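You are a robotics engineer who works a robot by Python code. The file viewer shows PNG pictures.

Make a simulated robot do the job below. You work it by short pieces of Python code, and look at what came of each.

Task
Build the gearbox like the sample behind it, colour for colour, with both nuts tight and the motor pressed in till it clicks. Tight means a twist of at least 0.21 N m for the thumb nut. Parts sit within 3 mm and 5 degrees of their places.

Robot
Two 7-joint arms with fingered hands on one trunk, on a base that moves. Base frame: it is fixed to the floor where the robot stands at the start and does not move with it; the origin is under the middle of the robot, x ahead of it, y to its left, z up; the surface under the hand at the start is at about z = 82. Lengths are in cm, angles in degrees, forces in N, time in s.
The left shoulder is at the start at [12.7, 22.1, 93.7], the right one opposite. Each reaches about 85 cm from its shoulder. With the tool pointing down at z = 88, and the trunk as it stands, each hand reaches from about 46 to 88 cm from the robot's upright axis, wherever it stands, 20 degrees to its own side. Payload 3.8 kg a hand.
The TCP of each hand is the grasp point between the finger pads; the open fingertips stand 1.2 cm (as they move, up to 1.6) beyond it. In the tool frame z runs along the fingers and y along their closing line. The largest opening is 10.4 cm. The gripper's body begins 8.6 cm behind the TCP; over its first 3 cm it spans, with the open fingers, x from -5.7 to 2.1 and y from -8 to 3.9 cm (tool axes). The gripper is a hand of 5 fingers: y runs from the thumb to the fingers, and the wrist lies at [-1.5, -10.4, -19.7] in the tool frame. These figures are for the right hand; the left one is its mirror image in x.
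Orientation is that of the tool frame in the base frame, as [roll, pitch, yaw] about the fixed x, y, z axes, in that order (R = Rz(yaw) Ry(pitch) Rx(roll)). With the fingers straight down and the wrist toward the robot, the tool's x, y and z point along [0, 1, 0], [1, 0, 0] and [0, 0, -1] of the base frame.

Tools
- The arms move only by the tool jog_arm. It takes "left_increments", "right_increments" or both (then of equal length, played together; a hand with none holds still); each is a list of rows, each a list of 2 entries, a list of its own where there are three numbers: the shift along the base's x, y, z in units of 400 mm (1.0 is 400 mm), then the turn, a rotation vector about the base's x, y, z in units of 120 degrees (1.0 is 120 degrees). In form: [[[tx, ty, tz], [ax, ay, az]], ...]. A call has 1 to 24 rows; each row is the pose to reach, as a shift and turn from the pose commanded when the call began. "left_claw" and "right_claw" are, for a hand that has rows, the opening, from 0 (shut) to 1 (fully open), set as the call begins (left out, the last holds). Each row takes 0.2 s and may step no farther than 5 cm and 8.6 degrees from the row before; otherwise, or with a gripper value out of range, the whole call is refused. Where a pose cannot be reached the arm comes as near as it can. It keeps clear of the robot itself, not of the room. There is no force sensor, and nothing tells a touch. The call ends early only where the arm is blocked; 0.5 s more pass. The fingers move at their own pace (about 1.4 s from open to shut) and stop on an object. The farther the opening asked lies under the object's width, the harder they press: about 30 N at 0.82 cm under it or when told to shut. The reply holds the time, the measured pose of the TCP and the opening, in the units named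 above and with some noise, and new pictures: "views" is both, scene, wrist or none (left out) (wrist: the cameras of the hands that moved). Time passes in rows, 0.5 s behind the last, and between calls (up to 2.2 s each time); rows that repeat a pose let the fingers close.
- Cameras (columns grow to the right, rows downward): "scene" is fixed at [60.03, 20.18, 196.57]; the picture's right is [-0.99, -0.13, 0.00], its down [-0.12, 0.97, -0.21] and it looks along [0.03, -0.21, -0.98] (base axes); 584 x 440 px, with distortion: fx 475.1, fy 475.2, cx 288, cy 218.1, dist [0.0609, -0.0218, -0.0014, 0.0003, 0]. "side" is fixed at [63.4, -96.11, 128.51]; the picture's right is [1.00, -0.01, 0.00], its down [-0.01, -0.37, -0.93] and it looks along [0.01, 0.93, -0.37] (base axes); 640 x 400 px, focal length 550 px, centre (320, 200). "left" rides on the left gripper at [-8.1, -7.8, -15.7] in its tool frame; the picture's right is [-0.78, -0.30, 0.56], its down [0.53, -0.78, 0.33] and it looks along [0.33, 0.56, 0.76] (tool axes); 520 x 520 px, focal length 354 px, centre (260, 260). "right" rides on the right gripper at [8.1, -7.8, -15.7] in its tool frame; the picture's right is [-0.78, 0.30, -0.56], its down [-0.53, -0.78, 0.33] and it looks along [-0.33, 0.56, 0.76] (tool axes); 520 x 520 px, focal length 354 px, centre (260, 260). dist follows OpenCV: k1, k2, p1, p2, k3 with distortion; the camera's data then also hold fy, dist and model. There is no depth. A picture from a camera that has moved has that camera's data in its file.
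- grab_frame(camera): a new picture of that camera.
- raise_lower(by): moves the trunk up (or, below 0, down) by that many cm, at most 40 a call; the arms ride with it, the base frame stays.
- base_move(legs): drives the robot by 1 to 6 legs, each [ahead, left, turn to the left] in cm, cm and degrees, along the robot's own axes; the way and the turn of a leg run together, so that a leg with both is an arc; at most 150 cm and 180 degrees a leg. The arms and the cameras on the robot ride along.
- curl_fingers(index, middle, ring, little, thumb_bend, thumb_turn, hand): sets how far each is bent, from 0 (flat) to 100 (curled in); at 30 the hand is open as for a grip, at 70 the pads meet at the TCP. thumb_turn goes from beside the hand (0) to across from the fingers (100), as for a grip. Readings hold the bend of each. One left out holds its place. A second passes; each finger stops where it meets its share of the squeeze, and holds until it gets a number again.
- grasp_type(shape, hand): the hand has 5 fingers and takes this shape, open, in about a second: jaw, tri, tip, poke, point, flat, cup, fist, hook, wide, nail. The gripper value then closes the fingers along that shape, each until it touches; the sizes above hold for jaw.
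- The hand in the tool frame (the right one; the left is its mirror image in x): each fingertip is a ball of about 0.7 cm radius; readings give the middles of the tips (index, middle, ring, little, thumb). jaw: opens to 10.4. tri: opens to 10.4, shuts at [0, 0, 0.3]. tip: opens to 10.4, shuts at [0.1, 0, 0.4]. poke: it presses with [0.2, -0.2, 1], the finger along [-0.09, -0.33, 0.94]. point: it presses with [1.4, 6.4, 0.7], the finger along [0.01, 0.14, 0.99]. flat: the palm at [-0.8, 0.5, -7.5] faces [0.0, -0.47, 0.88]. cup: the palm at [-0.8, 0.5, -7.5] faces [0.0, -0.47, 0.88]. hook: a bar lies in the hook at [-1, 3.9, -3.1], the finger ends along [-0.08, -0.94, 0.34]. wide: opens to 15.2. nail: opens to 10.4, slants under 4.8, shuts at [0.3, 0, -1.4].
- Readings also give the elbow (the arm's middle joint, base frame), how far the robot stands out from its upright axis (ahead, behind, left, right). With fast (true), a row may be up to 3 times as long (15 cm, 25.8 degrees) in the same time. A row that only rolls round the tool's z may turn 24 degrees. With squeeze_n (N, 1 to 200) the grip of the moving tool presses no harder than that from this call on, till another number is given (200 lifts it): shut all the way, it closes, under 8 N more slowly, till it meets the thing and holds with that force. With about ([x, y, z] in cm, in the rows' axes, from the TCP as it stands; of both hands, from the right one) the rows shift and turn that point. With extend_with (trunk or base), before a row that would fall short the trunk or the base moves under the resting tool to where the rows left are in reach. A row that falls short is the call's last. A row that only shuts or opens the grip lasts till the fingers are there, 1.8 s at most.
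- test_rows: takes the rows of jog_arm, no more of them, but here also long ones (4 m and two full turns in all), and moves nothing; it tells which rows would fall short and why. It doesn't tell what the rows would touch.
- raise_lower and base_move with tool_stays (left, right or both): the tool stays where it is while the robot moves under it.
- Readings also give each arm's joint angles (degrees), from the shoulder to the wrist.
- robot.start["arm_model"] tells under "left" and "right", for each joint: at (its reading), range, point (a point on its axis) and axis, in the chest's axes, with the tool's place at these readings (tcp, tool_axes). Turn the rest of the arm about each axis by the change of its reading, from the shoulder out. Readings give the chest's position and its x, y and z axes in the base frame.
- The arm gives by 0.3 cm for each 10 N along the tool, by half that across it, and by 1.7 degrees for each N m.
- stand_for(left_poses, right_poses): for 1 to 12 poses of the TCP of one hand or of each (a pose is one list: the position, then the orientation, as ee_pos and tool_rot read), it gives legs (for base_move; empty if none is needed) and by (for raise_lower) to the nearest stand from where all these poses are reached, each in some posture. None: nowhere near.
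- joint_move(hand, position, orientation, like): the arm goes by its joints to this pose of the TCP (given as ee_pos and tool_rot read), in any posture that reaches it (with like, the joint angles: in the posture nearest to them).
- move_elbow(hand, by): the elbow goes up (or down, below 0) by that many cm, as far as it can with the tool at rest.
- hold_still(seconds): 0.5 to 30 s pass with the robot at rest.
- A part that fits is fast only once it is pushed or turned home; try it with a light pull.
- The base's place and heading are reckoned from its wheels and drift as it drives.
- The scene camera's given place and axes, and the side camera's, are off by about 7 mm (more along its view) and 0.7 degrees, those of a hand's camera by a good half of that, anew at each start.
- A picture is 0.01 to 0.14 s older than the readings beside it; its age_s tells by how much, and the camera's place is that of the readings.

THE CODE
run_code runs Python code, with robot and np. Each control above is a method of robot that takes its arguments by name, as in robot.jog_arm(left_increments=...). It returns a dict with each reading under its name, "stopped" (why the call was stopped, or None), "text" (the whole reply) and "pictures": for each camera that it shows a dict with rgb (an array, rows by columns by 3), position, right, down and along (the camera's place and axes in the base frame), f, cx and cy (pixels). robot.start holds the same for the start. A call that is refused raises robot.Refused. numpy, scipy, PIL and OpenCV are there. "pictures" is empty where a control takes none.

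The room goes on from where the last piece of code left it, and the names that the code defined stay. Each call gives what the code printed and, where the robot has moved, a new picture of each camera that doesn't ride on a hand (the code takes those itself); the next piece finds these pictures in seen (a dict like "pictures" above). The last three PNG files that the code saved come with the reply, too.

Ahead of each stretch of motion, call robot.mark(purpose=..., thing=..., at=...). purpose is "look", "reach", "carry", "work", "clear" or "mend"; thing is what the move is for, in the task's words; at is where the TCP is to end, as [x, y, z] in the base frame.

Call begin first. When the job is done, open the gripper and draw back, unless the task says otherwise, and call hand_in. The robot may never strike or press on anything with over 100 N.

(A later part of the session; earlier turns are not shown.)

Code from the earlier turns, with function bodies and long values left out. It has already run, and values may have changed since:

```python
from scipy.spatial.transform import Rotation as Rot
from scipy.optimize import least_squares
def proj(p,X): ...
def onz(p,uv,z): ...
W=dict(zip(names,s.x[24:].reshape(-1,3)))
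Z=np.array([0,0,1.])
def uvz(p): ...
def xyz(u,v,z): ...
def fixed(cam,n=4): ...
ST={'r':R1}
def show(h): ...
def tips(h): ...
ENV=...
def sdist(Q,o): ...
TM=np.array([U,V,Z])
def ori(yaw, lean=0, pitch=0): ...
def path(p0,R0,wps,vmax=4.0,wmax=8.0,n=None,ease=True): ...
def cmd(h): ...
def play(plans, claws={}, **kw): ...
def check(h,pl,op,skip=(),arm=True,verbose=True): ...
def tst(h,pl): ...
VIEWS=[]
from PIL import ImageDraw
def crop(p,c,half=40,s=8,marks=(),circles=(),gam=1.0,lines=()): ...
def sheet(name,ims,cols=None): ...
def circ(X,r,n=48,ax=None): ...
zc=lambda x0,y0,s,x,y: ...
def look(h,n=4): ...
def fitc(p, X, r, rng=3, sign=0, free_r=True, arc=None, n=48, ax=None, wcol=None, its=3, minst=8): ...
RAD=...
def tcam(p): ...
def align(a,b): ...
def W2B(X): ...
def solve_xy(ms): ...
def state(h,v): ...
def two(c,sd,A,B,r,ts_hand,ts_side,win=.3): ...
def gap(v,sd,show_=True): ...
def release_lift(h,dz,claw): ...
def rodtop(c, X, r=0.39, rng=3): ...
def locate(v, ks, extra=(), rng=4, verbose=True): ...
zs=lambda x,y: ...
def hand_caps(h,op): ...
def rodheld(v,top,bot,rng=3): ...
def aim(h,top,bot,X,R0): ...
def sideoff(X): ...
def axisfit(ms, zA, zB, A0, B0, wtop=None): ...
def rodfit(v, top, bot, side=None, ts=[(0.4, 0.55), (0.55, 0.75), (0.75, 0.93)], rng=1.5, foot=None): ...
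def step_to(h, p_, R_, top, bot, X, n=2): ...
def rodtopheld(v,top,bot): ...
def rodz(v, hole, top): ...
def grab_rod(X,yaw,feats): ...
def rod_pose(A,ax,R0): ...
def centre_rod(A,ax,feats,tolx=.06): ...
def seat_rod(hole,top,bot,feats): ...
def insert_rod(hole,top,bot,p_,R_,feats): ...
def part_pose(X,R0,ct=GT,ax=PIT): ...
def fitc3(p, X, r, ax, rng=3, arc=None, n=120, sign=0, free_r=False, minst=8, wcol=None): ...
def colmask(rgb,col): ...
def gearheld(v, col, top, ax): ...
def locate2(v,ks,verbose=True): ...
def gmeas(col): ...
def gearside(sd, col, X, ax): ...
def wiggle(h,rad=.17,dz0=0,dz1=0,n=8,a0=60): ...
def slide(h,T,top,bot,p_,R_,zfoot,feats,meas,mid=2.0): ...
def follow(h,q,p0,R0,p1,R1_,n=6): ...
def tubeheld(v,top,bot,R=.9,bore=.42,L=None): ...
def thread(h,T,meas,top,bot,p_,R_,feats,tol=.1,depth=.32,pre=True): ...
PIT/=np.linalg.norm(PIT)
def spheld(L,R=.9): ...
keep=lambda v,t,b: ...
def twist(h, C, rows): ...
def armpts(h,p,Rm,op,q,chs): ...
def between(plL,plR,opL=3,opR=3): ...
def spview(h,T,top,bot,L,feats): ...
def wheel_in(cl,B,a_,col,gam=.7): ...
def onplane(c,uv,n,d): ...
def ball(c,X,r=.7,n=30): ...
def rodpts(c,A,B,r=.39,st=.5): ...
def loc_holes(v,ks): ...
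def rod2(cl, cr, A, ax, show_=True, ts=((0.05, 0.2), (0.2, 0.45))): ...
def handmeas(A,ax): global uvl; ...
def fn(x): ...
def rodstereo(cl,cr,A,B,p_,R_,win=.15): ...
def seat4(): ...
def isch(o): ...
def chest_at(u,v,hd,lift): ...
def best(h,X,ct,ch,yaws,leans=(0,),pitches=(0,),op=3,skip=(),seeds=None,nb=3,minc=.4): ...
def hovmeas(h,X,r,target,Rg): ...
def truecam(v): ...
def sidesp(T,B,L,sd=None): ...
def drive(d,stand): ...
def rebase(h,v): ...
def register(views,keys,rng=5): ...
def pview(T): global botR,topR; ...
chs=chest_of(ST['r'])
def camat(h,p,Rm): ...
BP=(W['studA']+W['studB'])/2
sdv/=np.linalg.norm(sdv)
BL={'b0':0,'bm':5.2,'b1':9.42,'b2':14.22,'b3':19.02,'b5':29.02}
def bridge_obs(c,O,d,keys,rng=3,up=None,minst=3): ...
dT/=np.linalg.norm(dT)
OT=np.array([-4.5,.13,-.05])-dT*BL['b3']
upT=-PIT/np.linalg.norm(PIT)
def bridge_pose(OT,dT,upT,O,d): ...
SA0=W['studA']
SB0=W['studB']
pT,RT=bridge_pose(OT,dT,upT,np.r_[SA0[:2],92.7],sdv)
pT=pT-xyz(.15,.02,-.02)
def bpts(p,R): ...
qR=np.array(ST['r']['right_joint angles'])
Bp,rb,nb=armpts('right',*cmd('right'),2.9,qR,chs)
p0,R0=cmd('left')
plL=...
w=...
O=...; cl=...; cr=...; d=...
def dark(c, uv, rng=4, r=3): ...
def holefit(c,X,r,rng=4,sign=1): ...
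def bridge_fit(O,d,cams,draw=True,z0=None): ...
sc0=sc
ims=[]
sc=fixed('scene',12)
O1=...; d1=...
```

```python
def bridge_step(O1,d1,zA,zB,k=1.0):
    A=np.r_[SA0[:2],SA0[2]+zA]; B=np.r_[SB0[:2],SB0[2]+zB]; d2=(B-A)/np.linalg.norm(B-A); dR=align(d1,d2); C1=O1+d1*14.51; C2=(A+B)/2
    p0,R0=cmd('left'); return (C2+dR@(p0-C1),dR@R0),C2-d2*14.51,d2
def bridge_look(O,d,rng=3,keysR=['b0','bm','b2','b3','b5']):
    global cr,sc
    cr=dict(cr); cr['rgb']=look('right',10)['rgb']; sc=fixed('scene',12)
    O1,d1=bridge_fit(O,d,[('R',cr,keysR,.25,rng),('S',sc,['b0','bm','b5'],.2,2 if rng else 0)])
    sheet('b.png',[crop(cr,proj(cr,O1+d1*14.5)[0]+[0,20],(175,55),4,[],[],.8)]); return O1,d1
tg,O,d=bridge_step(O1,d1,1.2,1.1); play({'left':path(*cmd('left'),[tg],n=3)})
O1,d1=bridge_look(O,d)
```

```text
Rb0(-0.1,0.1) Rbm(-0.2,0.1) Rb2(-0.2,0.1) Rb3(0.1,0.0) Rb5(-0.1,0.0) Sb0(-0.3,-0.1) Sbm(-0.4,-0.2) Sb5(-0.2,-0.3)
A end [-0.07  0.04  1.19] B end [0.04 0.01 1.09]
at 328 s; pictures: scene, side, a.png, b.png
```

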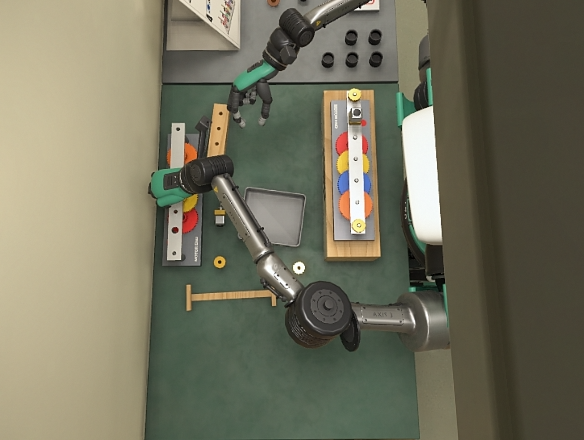

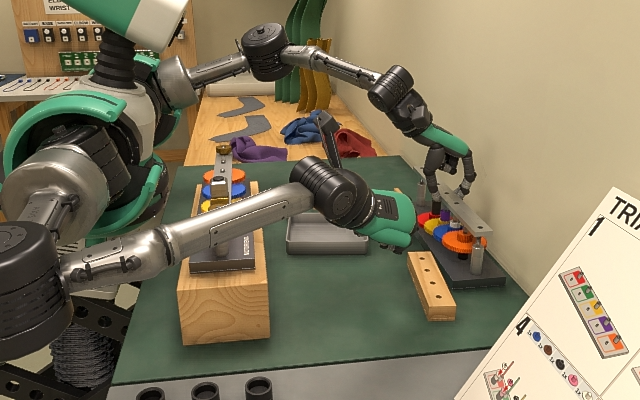

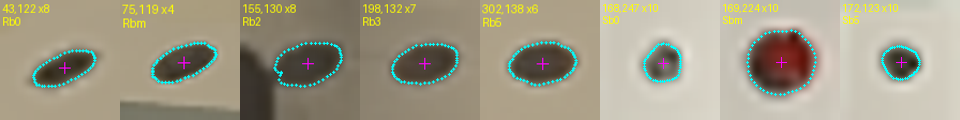

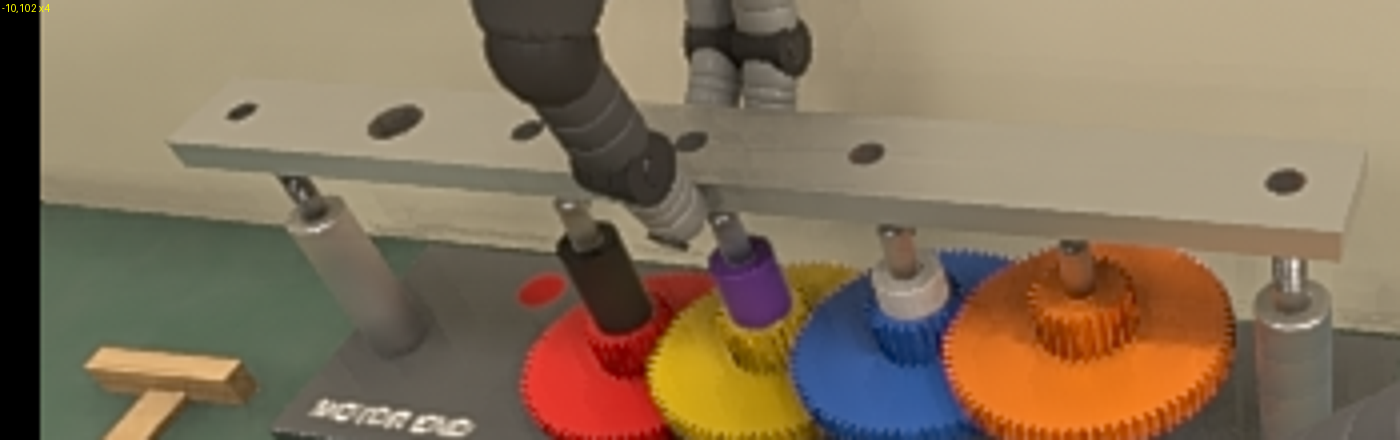

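```python
tg,O,d=bridge_step(O1,d1,1.15,1.07); p0,R0=tg
play({'left':[(p0+[0,0,-z],R0) for z in np.linspace(.05,.75,7)]})
O1,d1=bridge_look(O-[0,0,.75],d)
```

```text
Rb0(-0.2,0.1) Rbm(-0.2,0.2) Rb2(-0.1,0.3) Sb0(-0.6,-0.1) Sbm(-0.5,-0.2) Sb5(-0.1,-0.2)
A end [-0.4  -0.06  0.96] B end [ 0.42 -0.08  0.97]
at 329 s; pictures: scene, side, a.png, b.png
```

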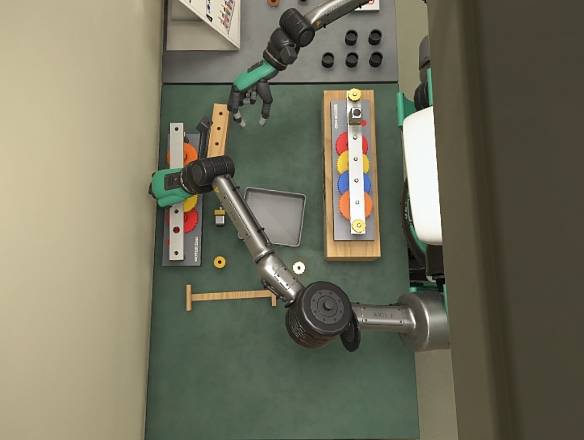

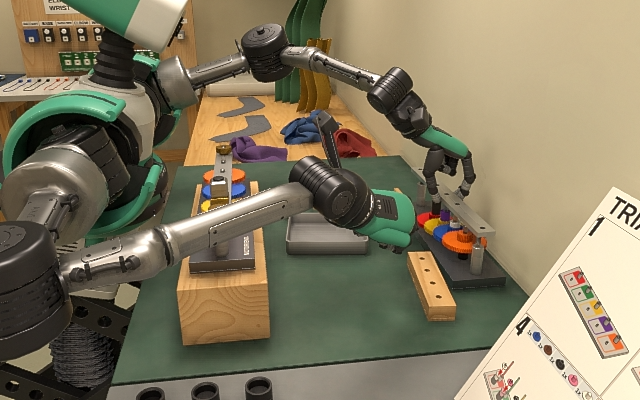

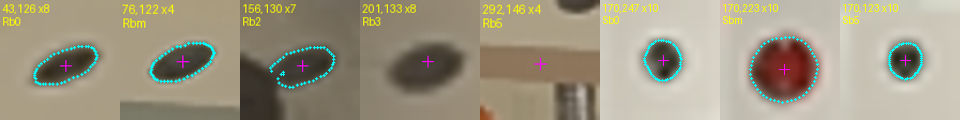

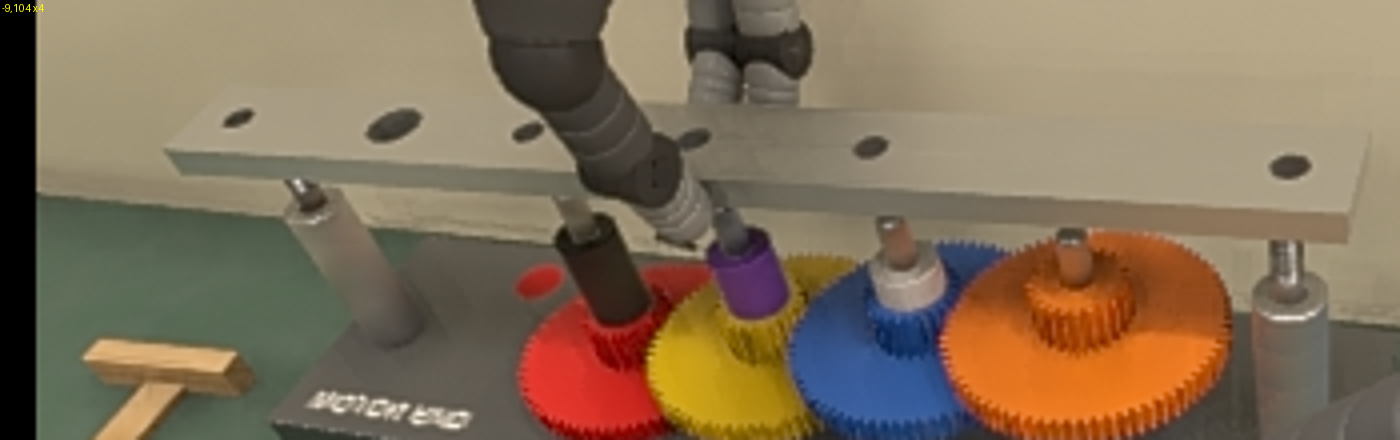

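```python
show('left'); tips('left'); print('cmd',uvz(cmd('left')[0]),Rot.from_matrix(cmd('left')[1]).as_euler('xyz',degrees=True))
prev=[v for v in VIEWS if v['h']=='left'][-1]
vl=look('left',8); cl,pl_,Rl_=locate2(vl,['o0'])
def inhand(v):
    t=tcam(v); out={}
    for k,rng in [('bm',3),('b2',5),('b3',6)]:
        f=fitc(t,OT+dT*BL[k],RAD[k],rng=rng,minst=3,free_r=False); f=fitc(t,f['X'],RAD[k],rng=2,minst=3,free_r=False); out[k]=f['X']
    print({k:np.round(x,2).tolist() for k,x in out.items()}); return out
a=inhand(prev); b=inhand(vl)
sheet('a.png',[crop(tcam(prev),(300,300),(170,110),4,[],[],.8),crop(tcam(vl),(300,300),(170,110),4,[],[],.8)],1)
```

```text
left t 329.3 uvz [ 86.65 -15.53  91.69] rot [178.0, 0.3, 98.6] open 2.35 elbow uvz [ 56.9   12.84 114.44] q [124.1, 4.4, -108.3, 69.5, 77.1, -65.8, 72.0]
[[-0.83, 1.97, 0.49], [0.83, 1.93, 0.31], [2.5, -0.37, -6.54], [3.66, -0.58, -7.01], [-0.13, -1.87, 0.28]] [60.0, 61.0, 100.0, 100.0, 61.0, 100.0]
cmd [ 86.65 -15.14  91.25] [177.99   0.13  98.41]
skip o0 0.86 0.35 13
located [ 86.75 -15.16  91.73] true-cmd [ 0.1  -0.02  0.48] rot [-0.08 -0.14  0.25] res None
{'bm': [9.4, 0.29, -0.05], 'b2': [0.32, 0.07, -0.05], 'b3': [-4.49, -0.06, -0.05]}
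{'bm': [9.45, 0.09, -0.05], 'b2': [0.32, 0.14, -0.05], 'b3': [-4.51, 0.16, -0.05]}
at 329 s; pictures: a.png
```

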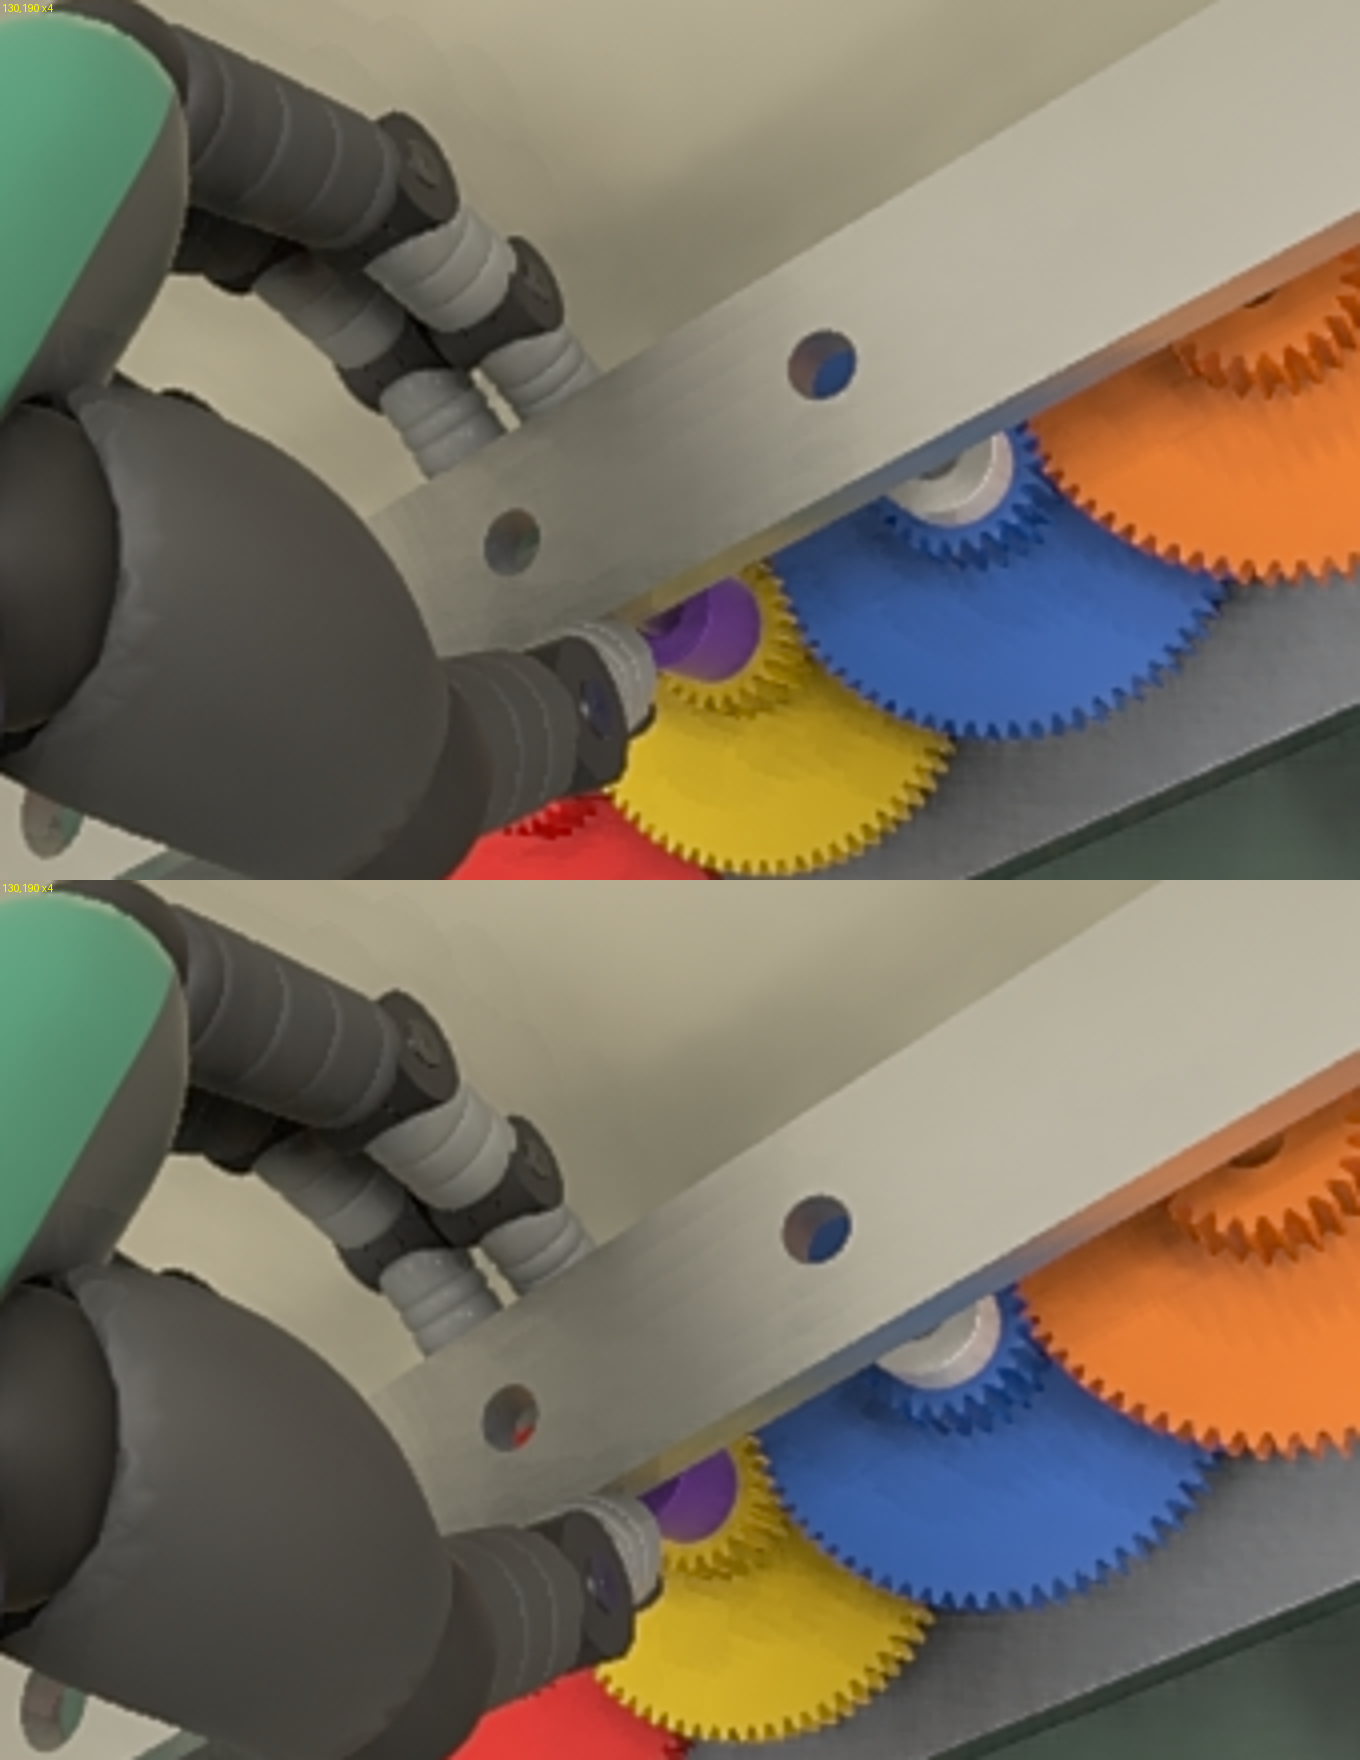

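```python
robot.mark(purpose='mend',thing='bridge',at=(BP*[1,1,0]+[0,0,89.4]).tolist())
O1,d1=bridge_look(O1,d1,rng=2)
tg,O,d=bridge_step(O1,d1,O1[2]-SA0[2]+.62,(O1+d1*29.02)[2]-SB0[2]+.62); p0,R0=cmd('left')
play({'left':[(p0+[0,0,.6],R0),tg,tg]})
O1,d1=bridge_look(O-[0,0,.5],d,rng=2); b=inhand(look('left',4))
```

```text
Rb0(-0.2,0.2) Rbm(-0.1,0.1) Rb2(-0.2,0.2) Rb3(-0.0,0.1) Rb5(-0.0,0.0) Sb0(-0.5,-0.2) Sbm(-0.5,-0.3) Sb5(-0.2,-0.3)
A end [-0.41 -0.07  0.96] B end [ 0.44 -0.09  1.  ]
Rb0(-0.1,0.1) Rbm(-0.1,0.1) Rb2(-0.1,0.1) Rb3(-0.0,0.1) Rb5(-0.0,-0.0) Sb0(-0.2,-0.1) Sbm(-0.3,-0.1) Sb5(-0.1,-0.2)
A end [-0.42  0.04  0.96] B end [0.28 0.02 0.99]
{'bm': [9.29, -0.2, -0.05], 'b2': [0.23, 0.07, -0.05], 'b3': [-4.57, 0.21, -0.05]}
at 330 s; pictures: scene, side, a.png, b.png
```

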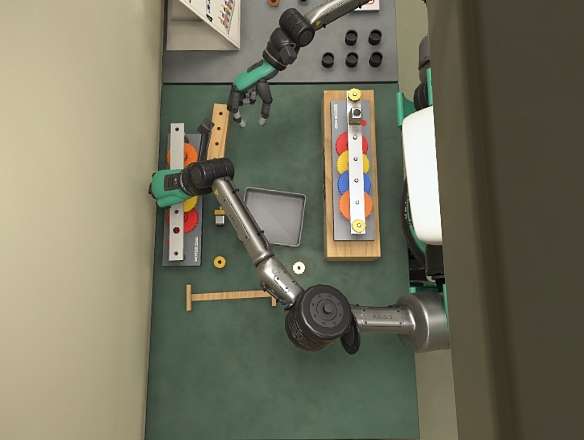

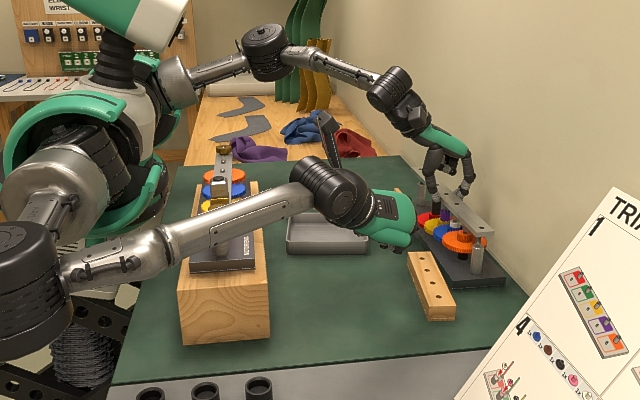

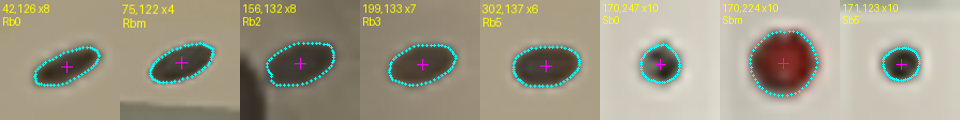

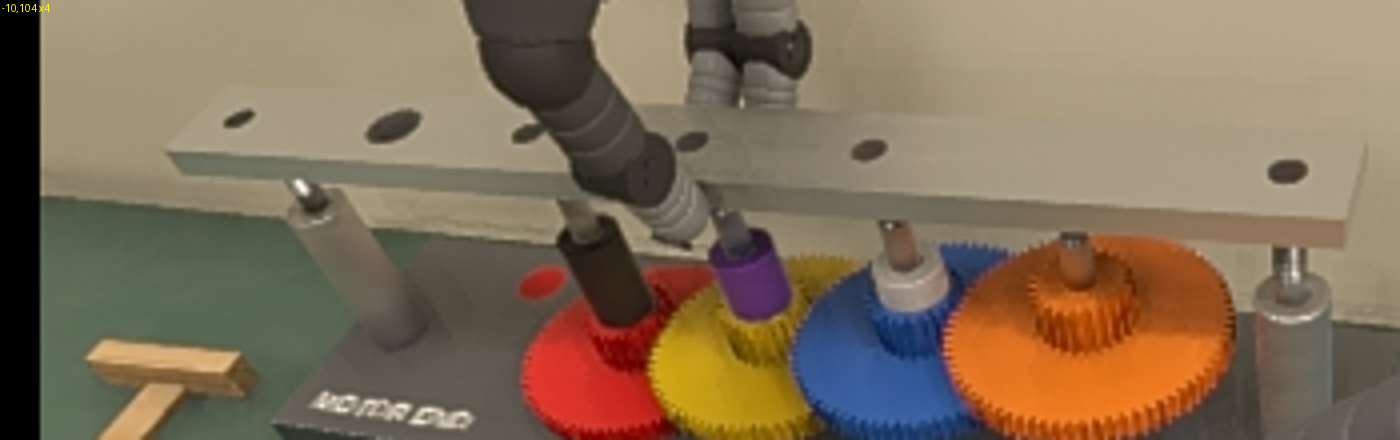

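```python
sd=fixed('side',14); cr=dict(cr); cr['rgb']=look('right',12)['rgb']
up=np.array([0,0,1.]); sv=np.cross(up,d1)
def outline(O,d,z=0):
    sv=np.cross(up,d); return [O+d*a+sv*b-up*z for a,b in [(-1.3,-1.5),(30.3,-1.5),(30.3,1.5),(-1.3,1.5),(-1.3,-1.5)]]
EB=O1+d1*29.02
ims=[crop(sd,proj(sd,SB0)[0]+[0,4],16,20,[proj(sd,SB0)[0],proj(sd,EB)[0],proj(sd,SB0-[0,0,2.28])[0]],[proj(sd,circ(EB,.43,16)),proj(sd,circ(SB0-[0,0,2.28],.9,20))],.8),
     crop(cr,proj(cr,SB0)[0]+[0,4],32,10,[proj(cr,SB0)[0],proj(cr,EB)[0]],[proj(cr,circ(EB,.43,16)),proj(cr,circ(SB0-[0,0,2.28],.9,30))],.8,lines=[proj(cr,outline(O1,d1)),proj(cr,outline(O1,d1,.8))])]
sheet('a.png',ims)
ims=[crop(sd,proj(sd,SA0)[0]+[0,4],16,20,[proj(sd,SA0)[0],proj(sd,O1)[0]],[proj(sd,circ(O1,.43,16)),proj(sd,circ(SA0-[0,0,2.28],.9,20))],.8),
     crop(cr,proj(cr,SA0)[0]+[0,4],32,10,[proj(cr,SA0)[0],proj(cr,O1)[0]],[proj(cr,circ(O1,.43,16)),proj(cr,circ(SA0-[0,0,2.28],.9,30))],.8,lines=[proj(cr,outline(O1,d1)),proj(cr,outline(O1,d1,.8))])]
sheet('b.png',ims)
for X,S_ in [(O1,SA0),(EB,SB0)]: print(uvz(onz(cr,proj(cr,X)[0],S_[2]+.8)-S_))
```

```text
[-0.21  0.34  0.8 ]
[0.53 0.08 0.8 ]
at 330 s; pictures: a.png, b.png
```

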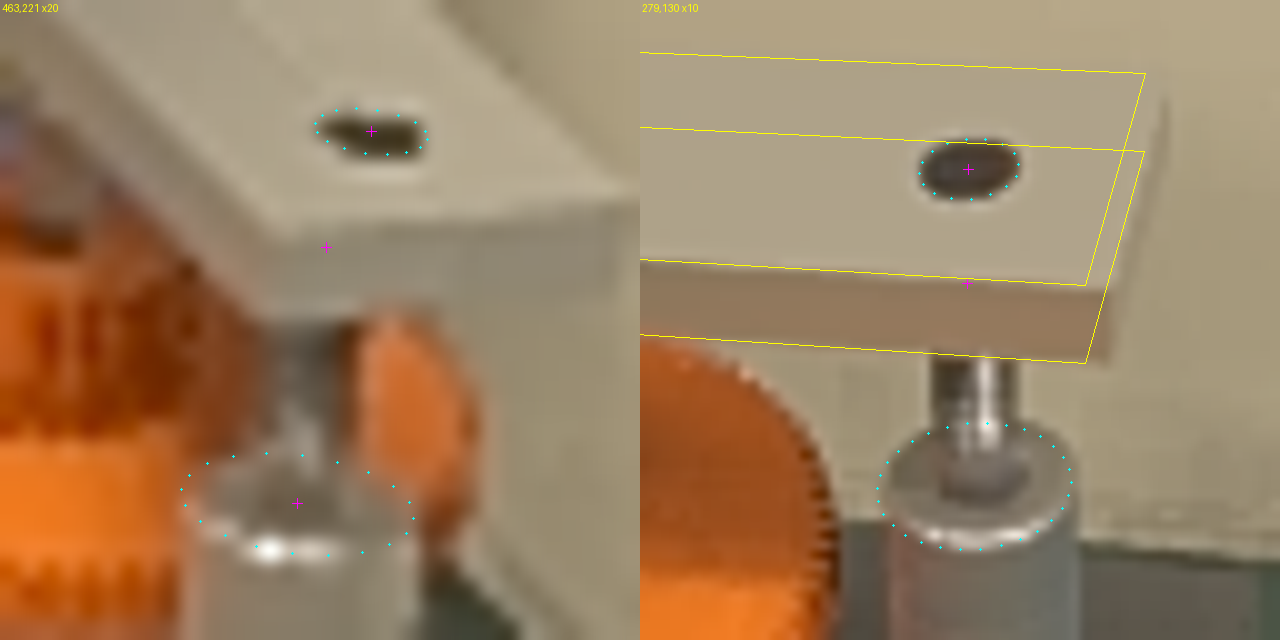

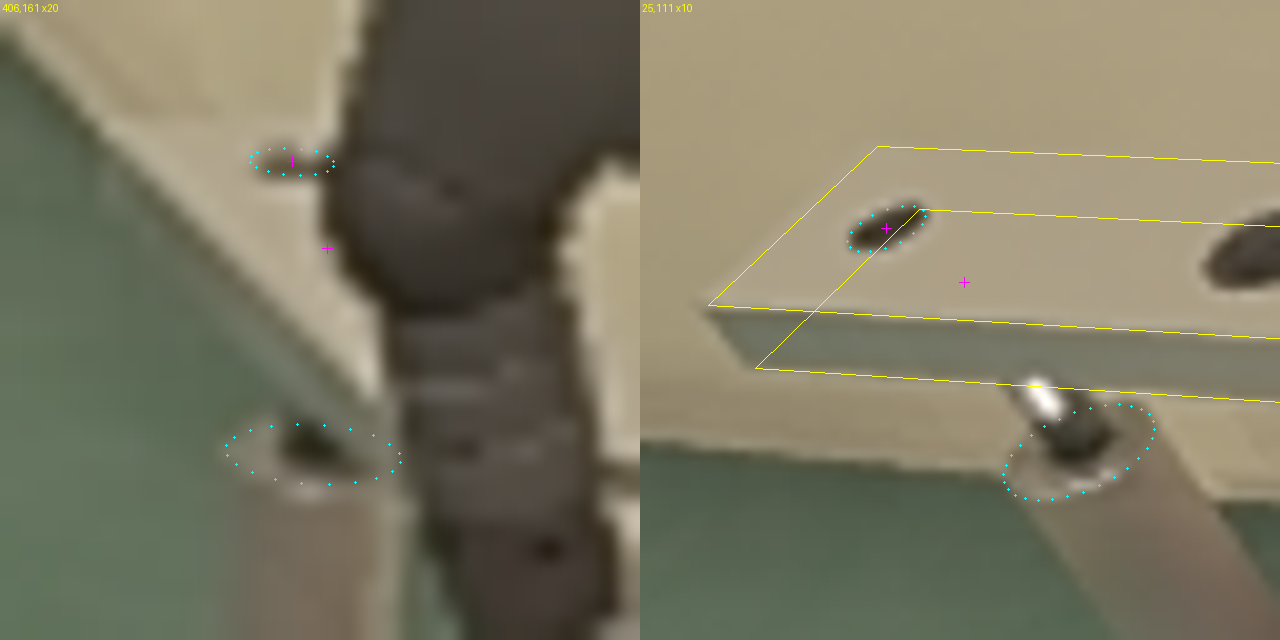

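```python
p0,R0=cmd('left')
tg,O,d=bridge_step(O1,d1,1.55,1.25)
play({'left':[(p0+[0,0,.35],R0),tg]})
O1,d1=bridge_look(O,d,rng=3); b=inhand(look('left',4))
```

```text
Rb0(-0.1,0.1) Rbm(-0.1,0.1) Rb2(-0.0,0.1) Rb3(-0.0,0.0) Rb5(-0.1,0.0) Sb0(-0.1,-0.2) Sbm(-0.2,-0.1) Sb5(-0.1,-0.2)
A end [ 0.1  -0.03  1.58] B end [-0.09 -0.05  1.16]
{'bm': [9.36, -0.15, -0.05], 'b2': [0.23, 0.06, -0.05], 'b3': [-4.58, 0.17, -0.05]}
at 331 s; pictures: scene, side, a.png, b.png
```

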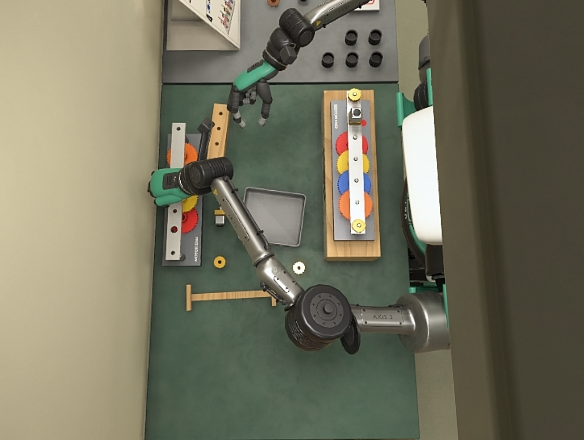

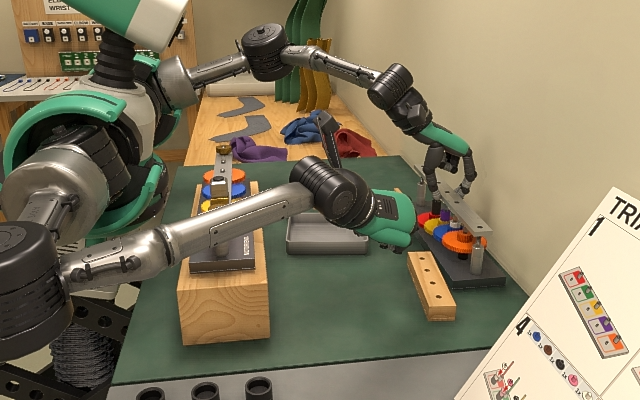

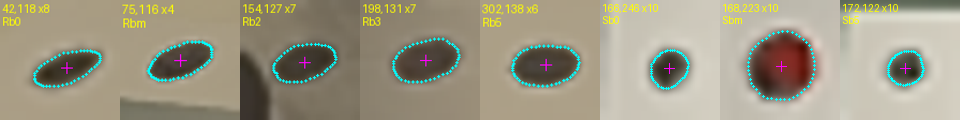

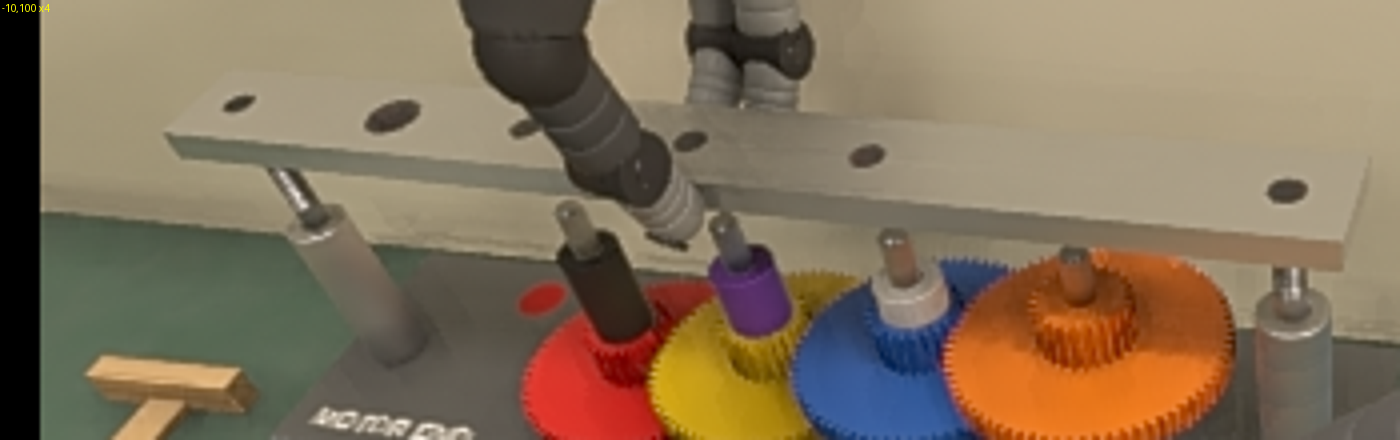

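```python
tg,O,d=bridge_step(O1,d1,1.55,1.13); p0,R0=tg
play({'left':[(p0+[0,0,-z],R0) for z in [0.03,.17,.33,.47]]})
O1,d1=bridge_look(O-[0,0,.47],d,rng=3); b=inhand(look('left',4)); show('left')
```

```text
Rb0(-0.1,0.1) Rbm(-0.2,0.1) Rb2(-0.1,0.1) Rb3(0.0,0.0) Rb5(-0.1,0.0) Sb0(-0.2,-0.2) Sbm(-0.3,-0.1) Sb5(-0.1,-0.2)
A end [0.2  0.06 0.93] B end [-0.22  0.04  0.99]
{'bm': [9.2, -0.09, -0.05], 'b2': [0.27, 0.05, -0.05], 'b3': [-4.52, 0.14, -0.05]}
left t 332.2 uvz [ 86.6  -15.27  91.83] rot [178.1, -0.3, 95.7] open 2.35 elbow uvz [ 56.87  13.51 114.13] q [123.8, 5.3, -107.5, 69.9, 77.1, -65.0, 68.7]
at 332 s; pictures: scene, side, a.png, b.png
```

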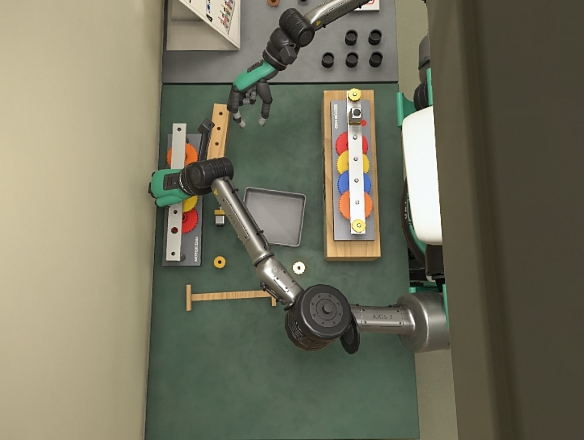

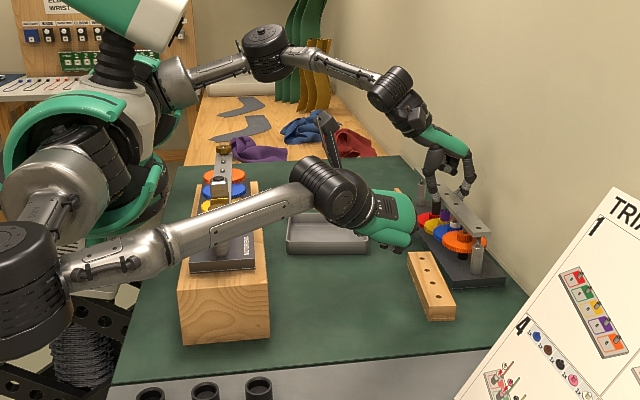

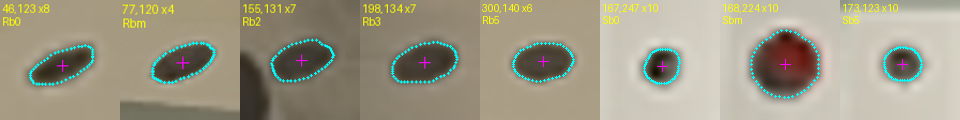

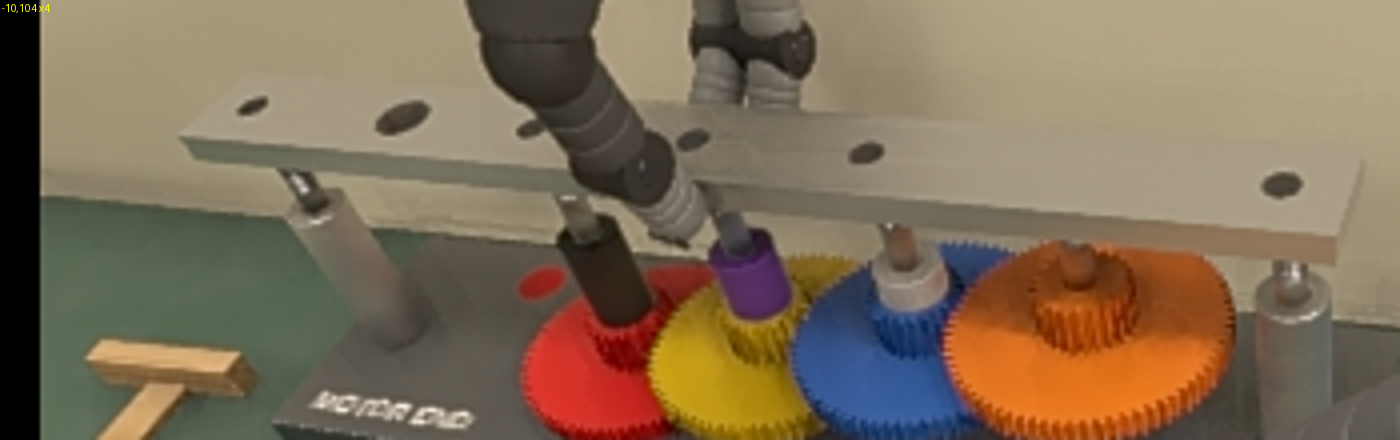

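```python
play({'left':[cmd('left')]},{'left':.222},squeeze_n=25); show('left'); tips('left')
O1,d1=bridge_look(O1,d1,rng=2); b=inhand(look('left',4))
```

```text
left t 332.9 uvz [ 86.71 -15.47  91.87] rot [178.0, -0.3, 95.8] open 2.44 elbow uvz [ 56.97  13.34 114.07] q [123.8, 5.3, -107.5, 69.9, 77.1, -65.0, 68.6]
[[-0.79, 2.0, 0.45], [0.82, 1.83, 0.43], [2.5, -0.37, -6.54], [3.62, -0.62, -7.03], [-0.09, -2.04, 0.37]] [60.0, 61.0, 100.0, 100.0, 61.0, 100.0]
Rb5(-0.2,0.1) Sbm(0.0,-0.1) Sb5(-0.1,-0.1)
A end [ 0.1  -0.02 -1.81] B end [-0.3   0.09  0.95]
{'bm': [9.92, 0.34, -0.05], 'b2': [0.09, 0.06, -0.05], 'b3': [-4.57, 0.42, -0.05]}
at 333 s; pictures: scene, side, a.png, b.png
```

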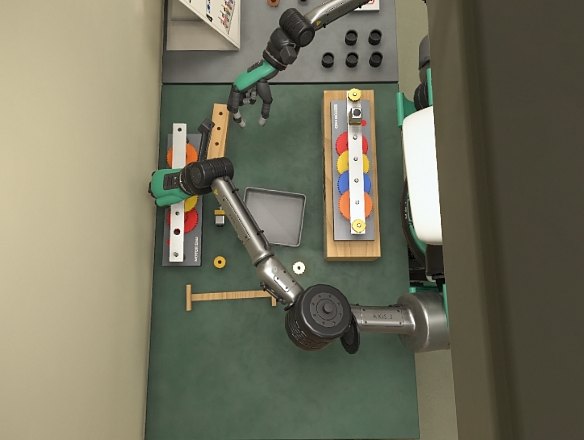

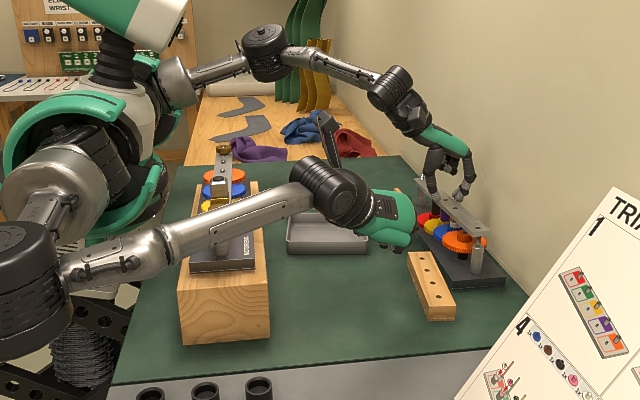

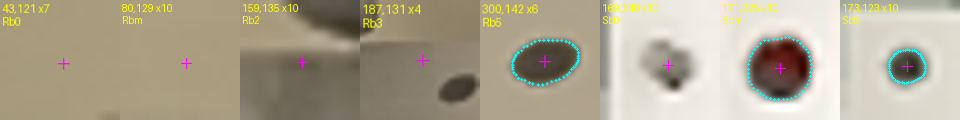

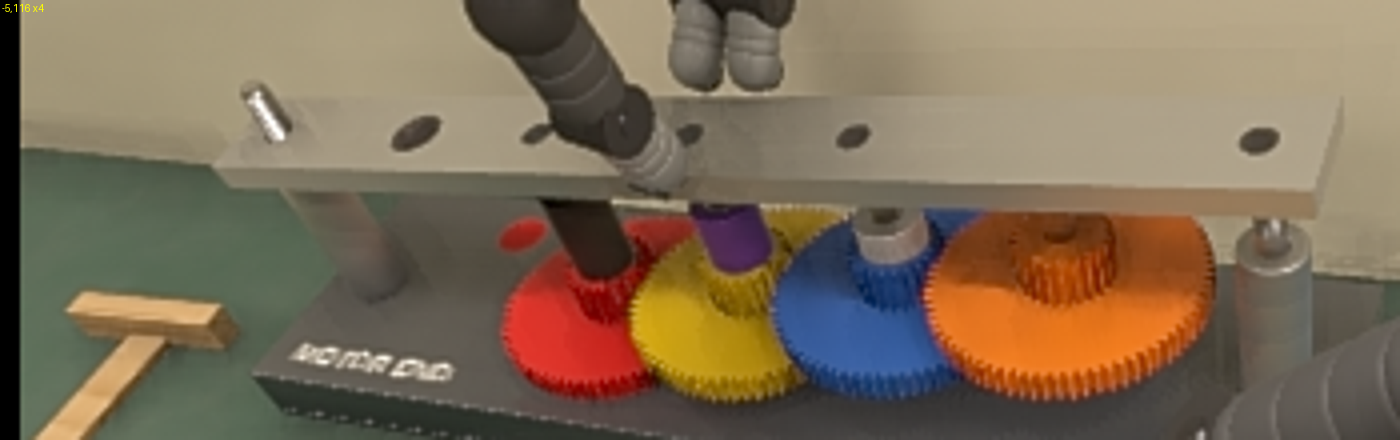

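```python
O=np.r_[SA0[:2],89.5]; EB=SB0+xyz(-.3,.09,.95); d=(EB-O)/np.linalg.norm(EB-O)
cr['rgb']=look('right',12)['rgb']; sc=fixed('scene',12)
O1,d1=bridge_fit(O,d,[('R',cr,['bm','b2','b3','b5'],.25,3),('S',sc,['bm','b5'],.2,2)])
vl=look('left',8); cl,pl_,Rl_=locate2(vl,['o0']); sd=fixed('side',12)
sheet('b.png',[crop(cl,(300,310),(170,110),4,[proj(cl,O1+d1*BL[k])[0] for k in ['b2','b3']],[],.8)])
sheet('c.png',[crop(sd,proj(sd,BP)[0]+[5,0],(50,50),9,[proj(sd,O1+d1*BL[k])[0] for k in ['b0','b3','b5']],[],.8)])
print([ (k,np.round(uvz(O1+d1*BL[k]-W[t_]),2).tolist()) for k,t_ in [('b1','t1'),('b2','t2'),('b3','t3')]])
```

```text
Rbm(-0.0,-0.0) Rb2(-0.5,0.6) Rb3(0.1,-0.0) Rb5(-0.0,-0.0) Sbm(-0.4,-0.3) Sb5(-0.2,-0.2)
A end [ 0.09  0.01 -1.35] B end [-0.29  0.08  0.95]
skip o0 0.45 nan 0
located [ 86.69 -15.21  91.87] true-cmd [-0.01 -0.17  0.06] rot [-0.11  0.   -0.01] res None
[('b1', [-0.02, 0.04, 0.34]), ('b2', [-0.08, 0.05, 0.72]), ('b3', [-0.13, 0.07, 1.11])]
at 333 s; pictures: a.png, b.png, c.png
```

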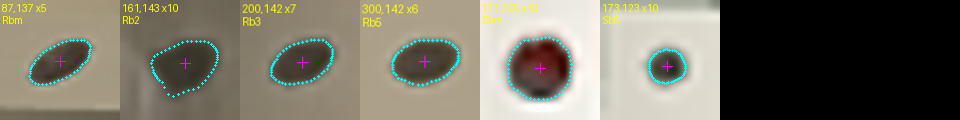

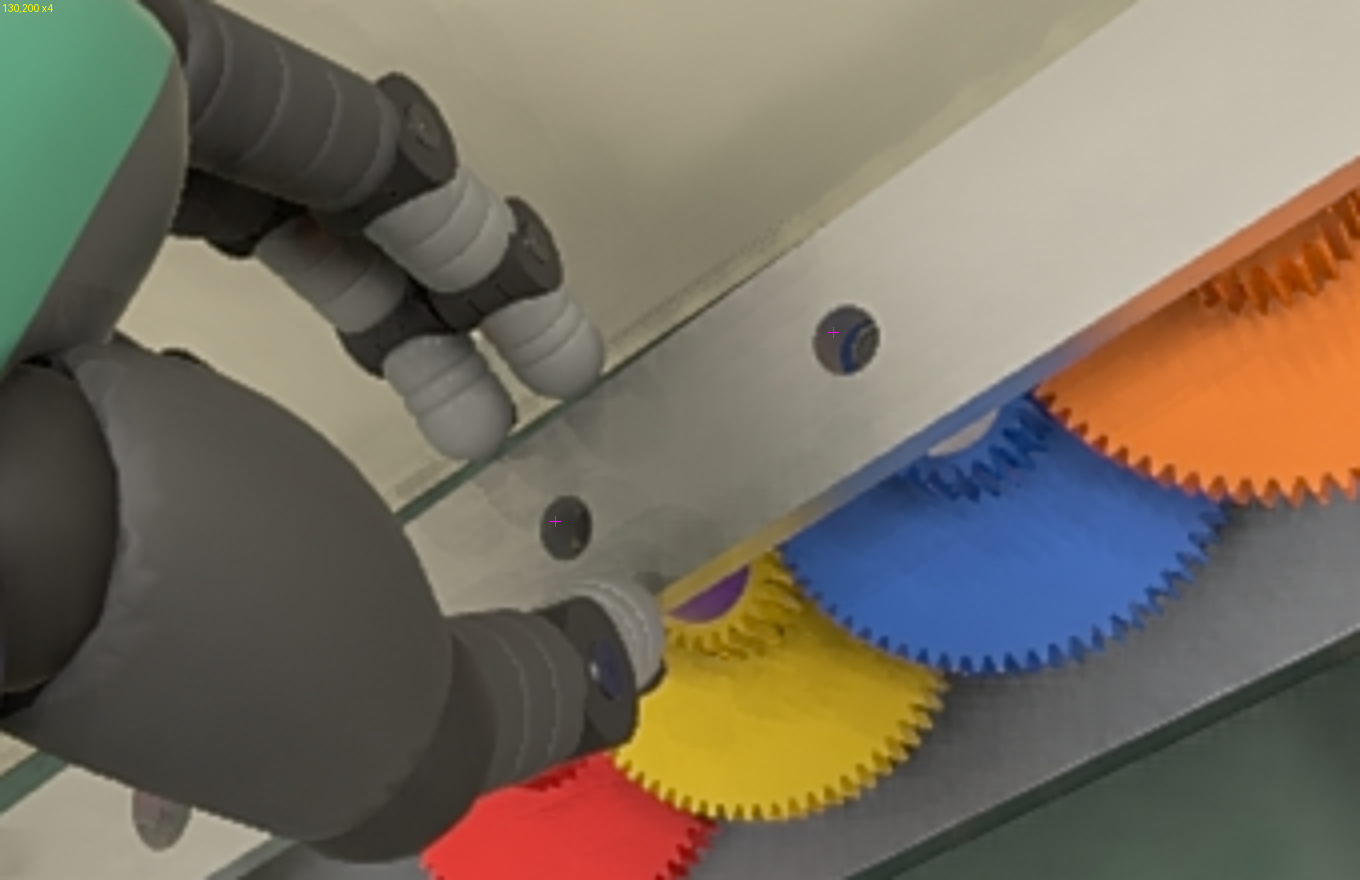

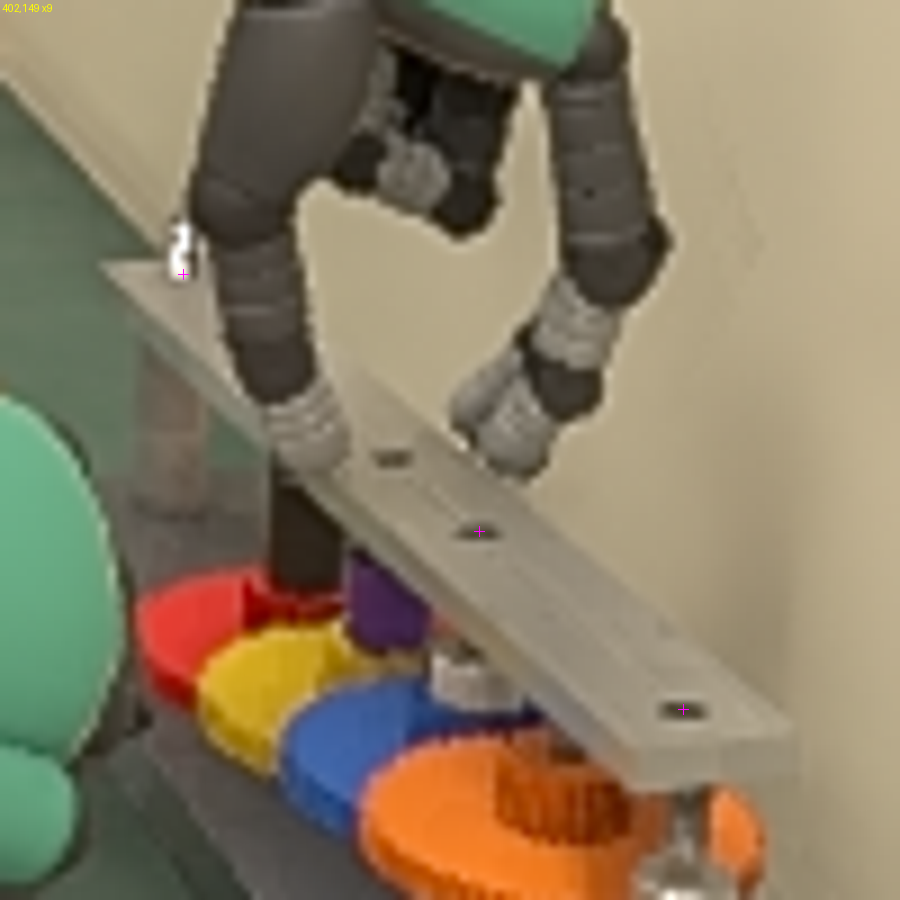

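```python
t=tcam(vl); zb=(pl_-(O1+d1*BL['b2']))[2]; hb=onz(t,zc(130,200,4,566,527),zb); print('b2 in tool',hb)
p0,R0=cmd('left')
robot.mark(purpose='mend',thing='bridge',at=(p0+[0,0,-1.25]).tolist())
play({'left':[(p0,R0)]*2+[(p0+[0,0,-z],R0) for z in [.3,.8,1.25]]},{'left':.36}); tips('left'); show('left')
T=np.array(ST['r']['left_fingertips']); gap=(hb[1]-1.5)-(T[4,1]+.72); print('gap',gap)
O1,d1=bridge_look(O1,d1,rng=2,keysR=['bm','b3','b5'])
```

```text
b2 in tool [ 0.27 -0.08  1.15]
[[-0.84, 2.5, 0.44], [0.86, 2.64, 0.48], [2.49, -0.7, -5.54], [3.62, -0.7, -6.22], [0.0, -2.63, 0.3]] [56.0, 56.0, 95.0, 96.0, 56.0, 100.0]
left t 334.7 uvz [ 86.73 -15.44  90.61] rot [178.0, -0.3, 95.8] open 3.67 elbow uvz [ 57.05  13.27 113.49] q [122.6, 5.1, -108.0, 70.0, 75.9, -64.2, 69.5]
gap 0.32648770278055905
Rbm(-0.2,0.2) Rb3(-0.0,0.1) Rb5(-0.1,0.0) Sb0(-0.0,-0.1) Sbm(-0.3,-0.3) Sb5(-0.2,-0.1)
A end [ 0.07  0.02 -1.34] B end [-0.3   0.09  0.98]
at 335 s; pictures: scene, side, a.png, b.png
```

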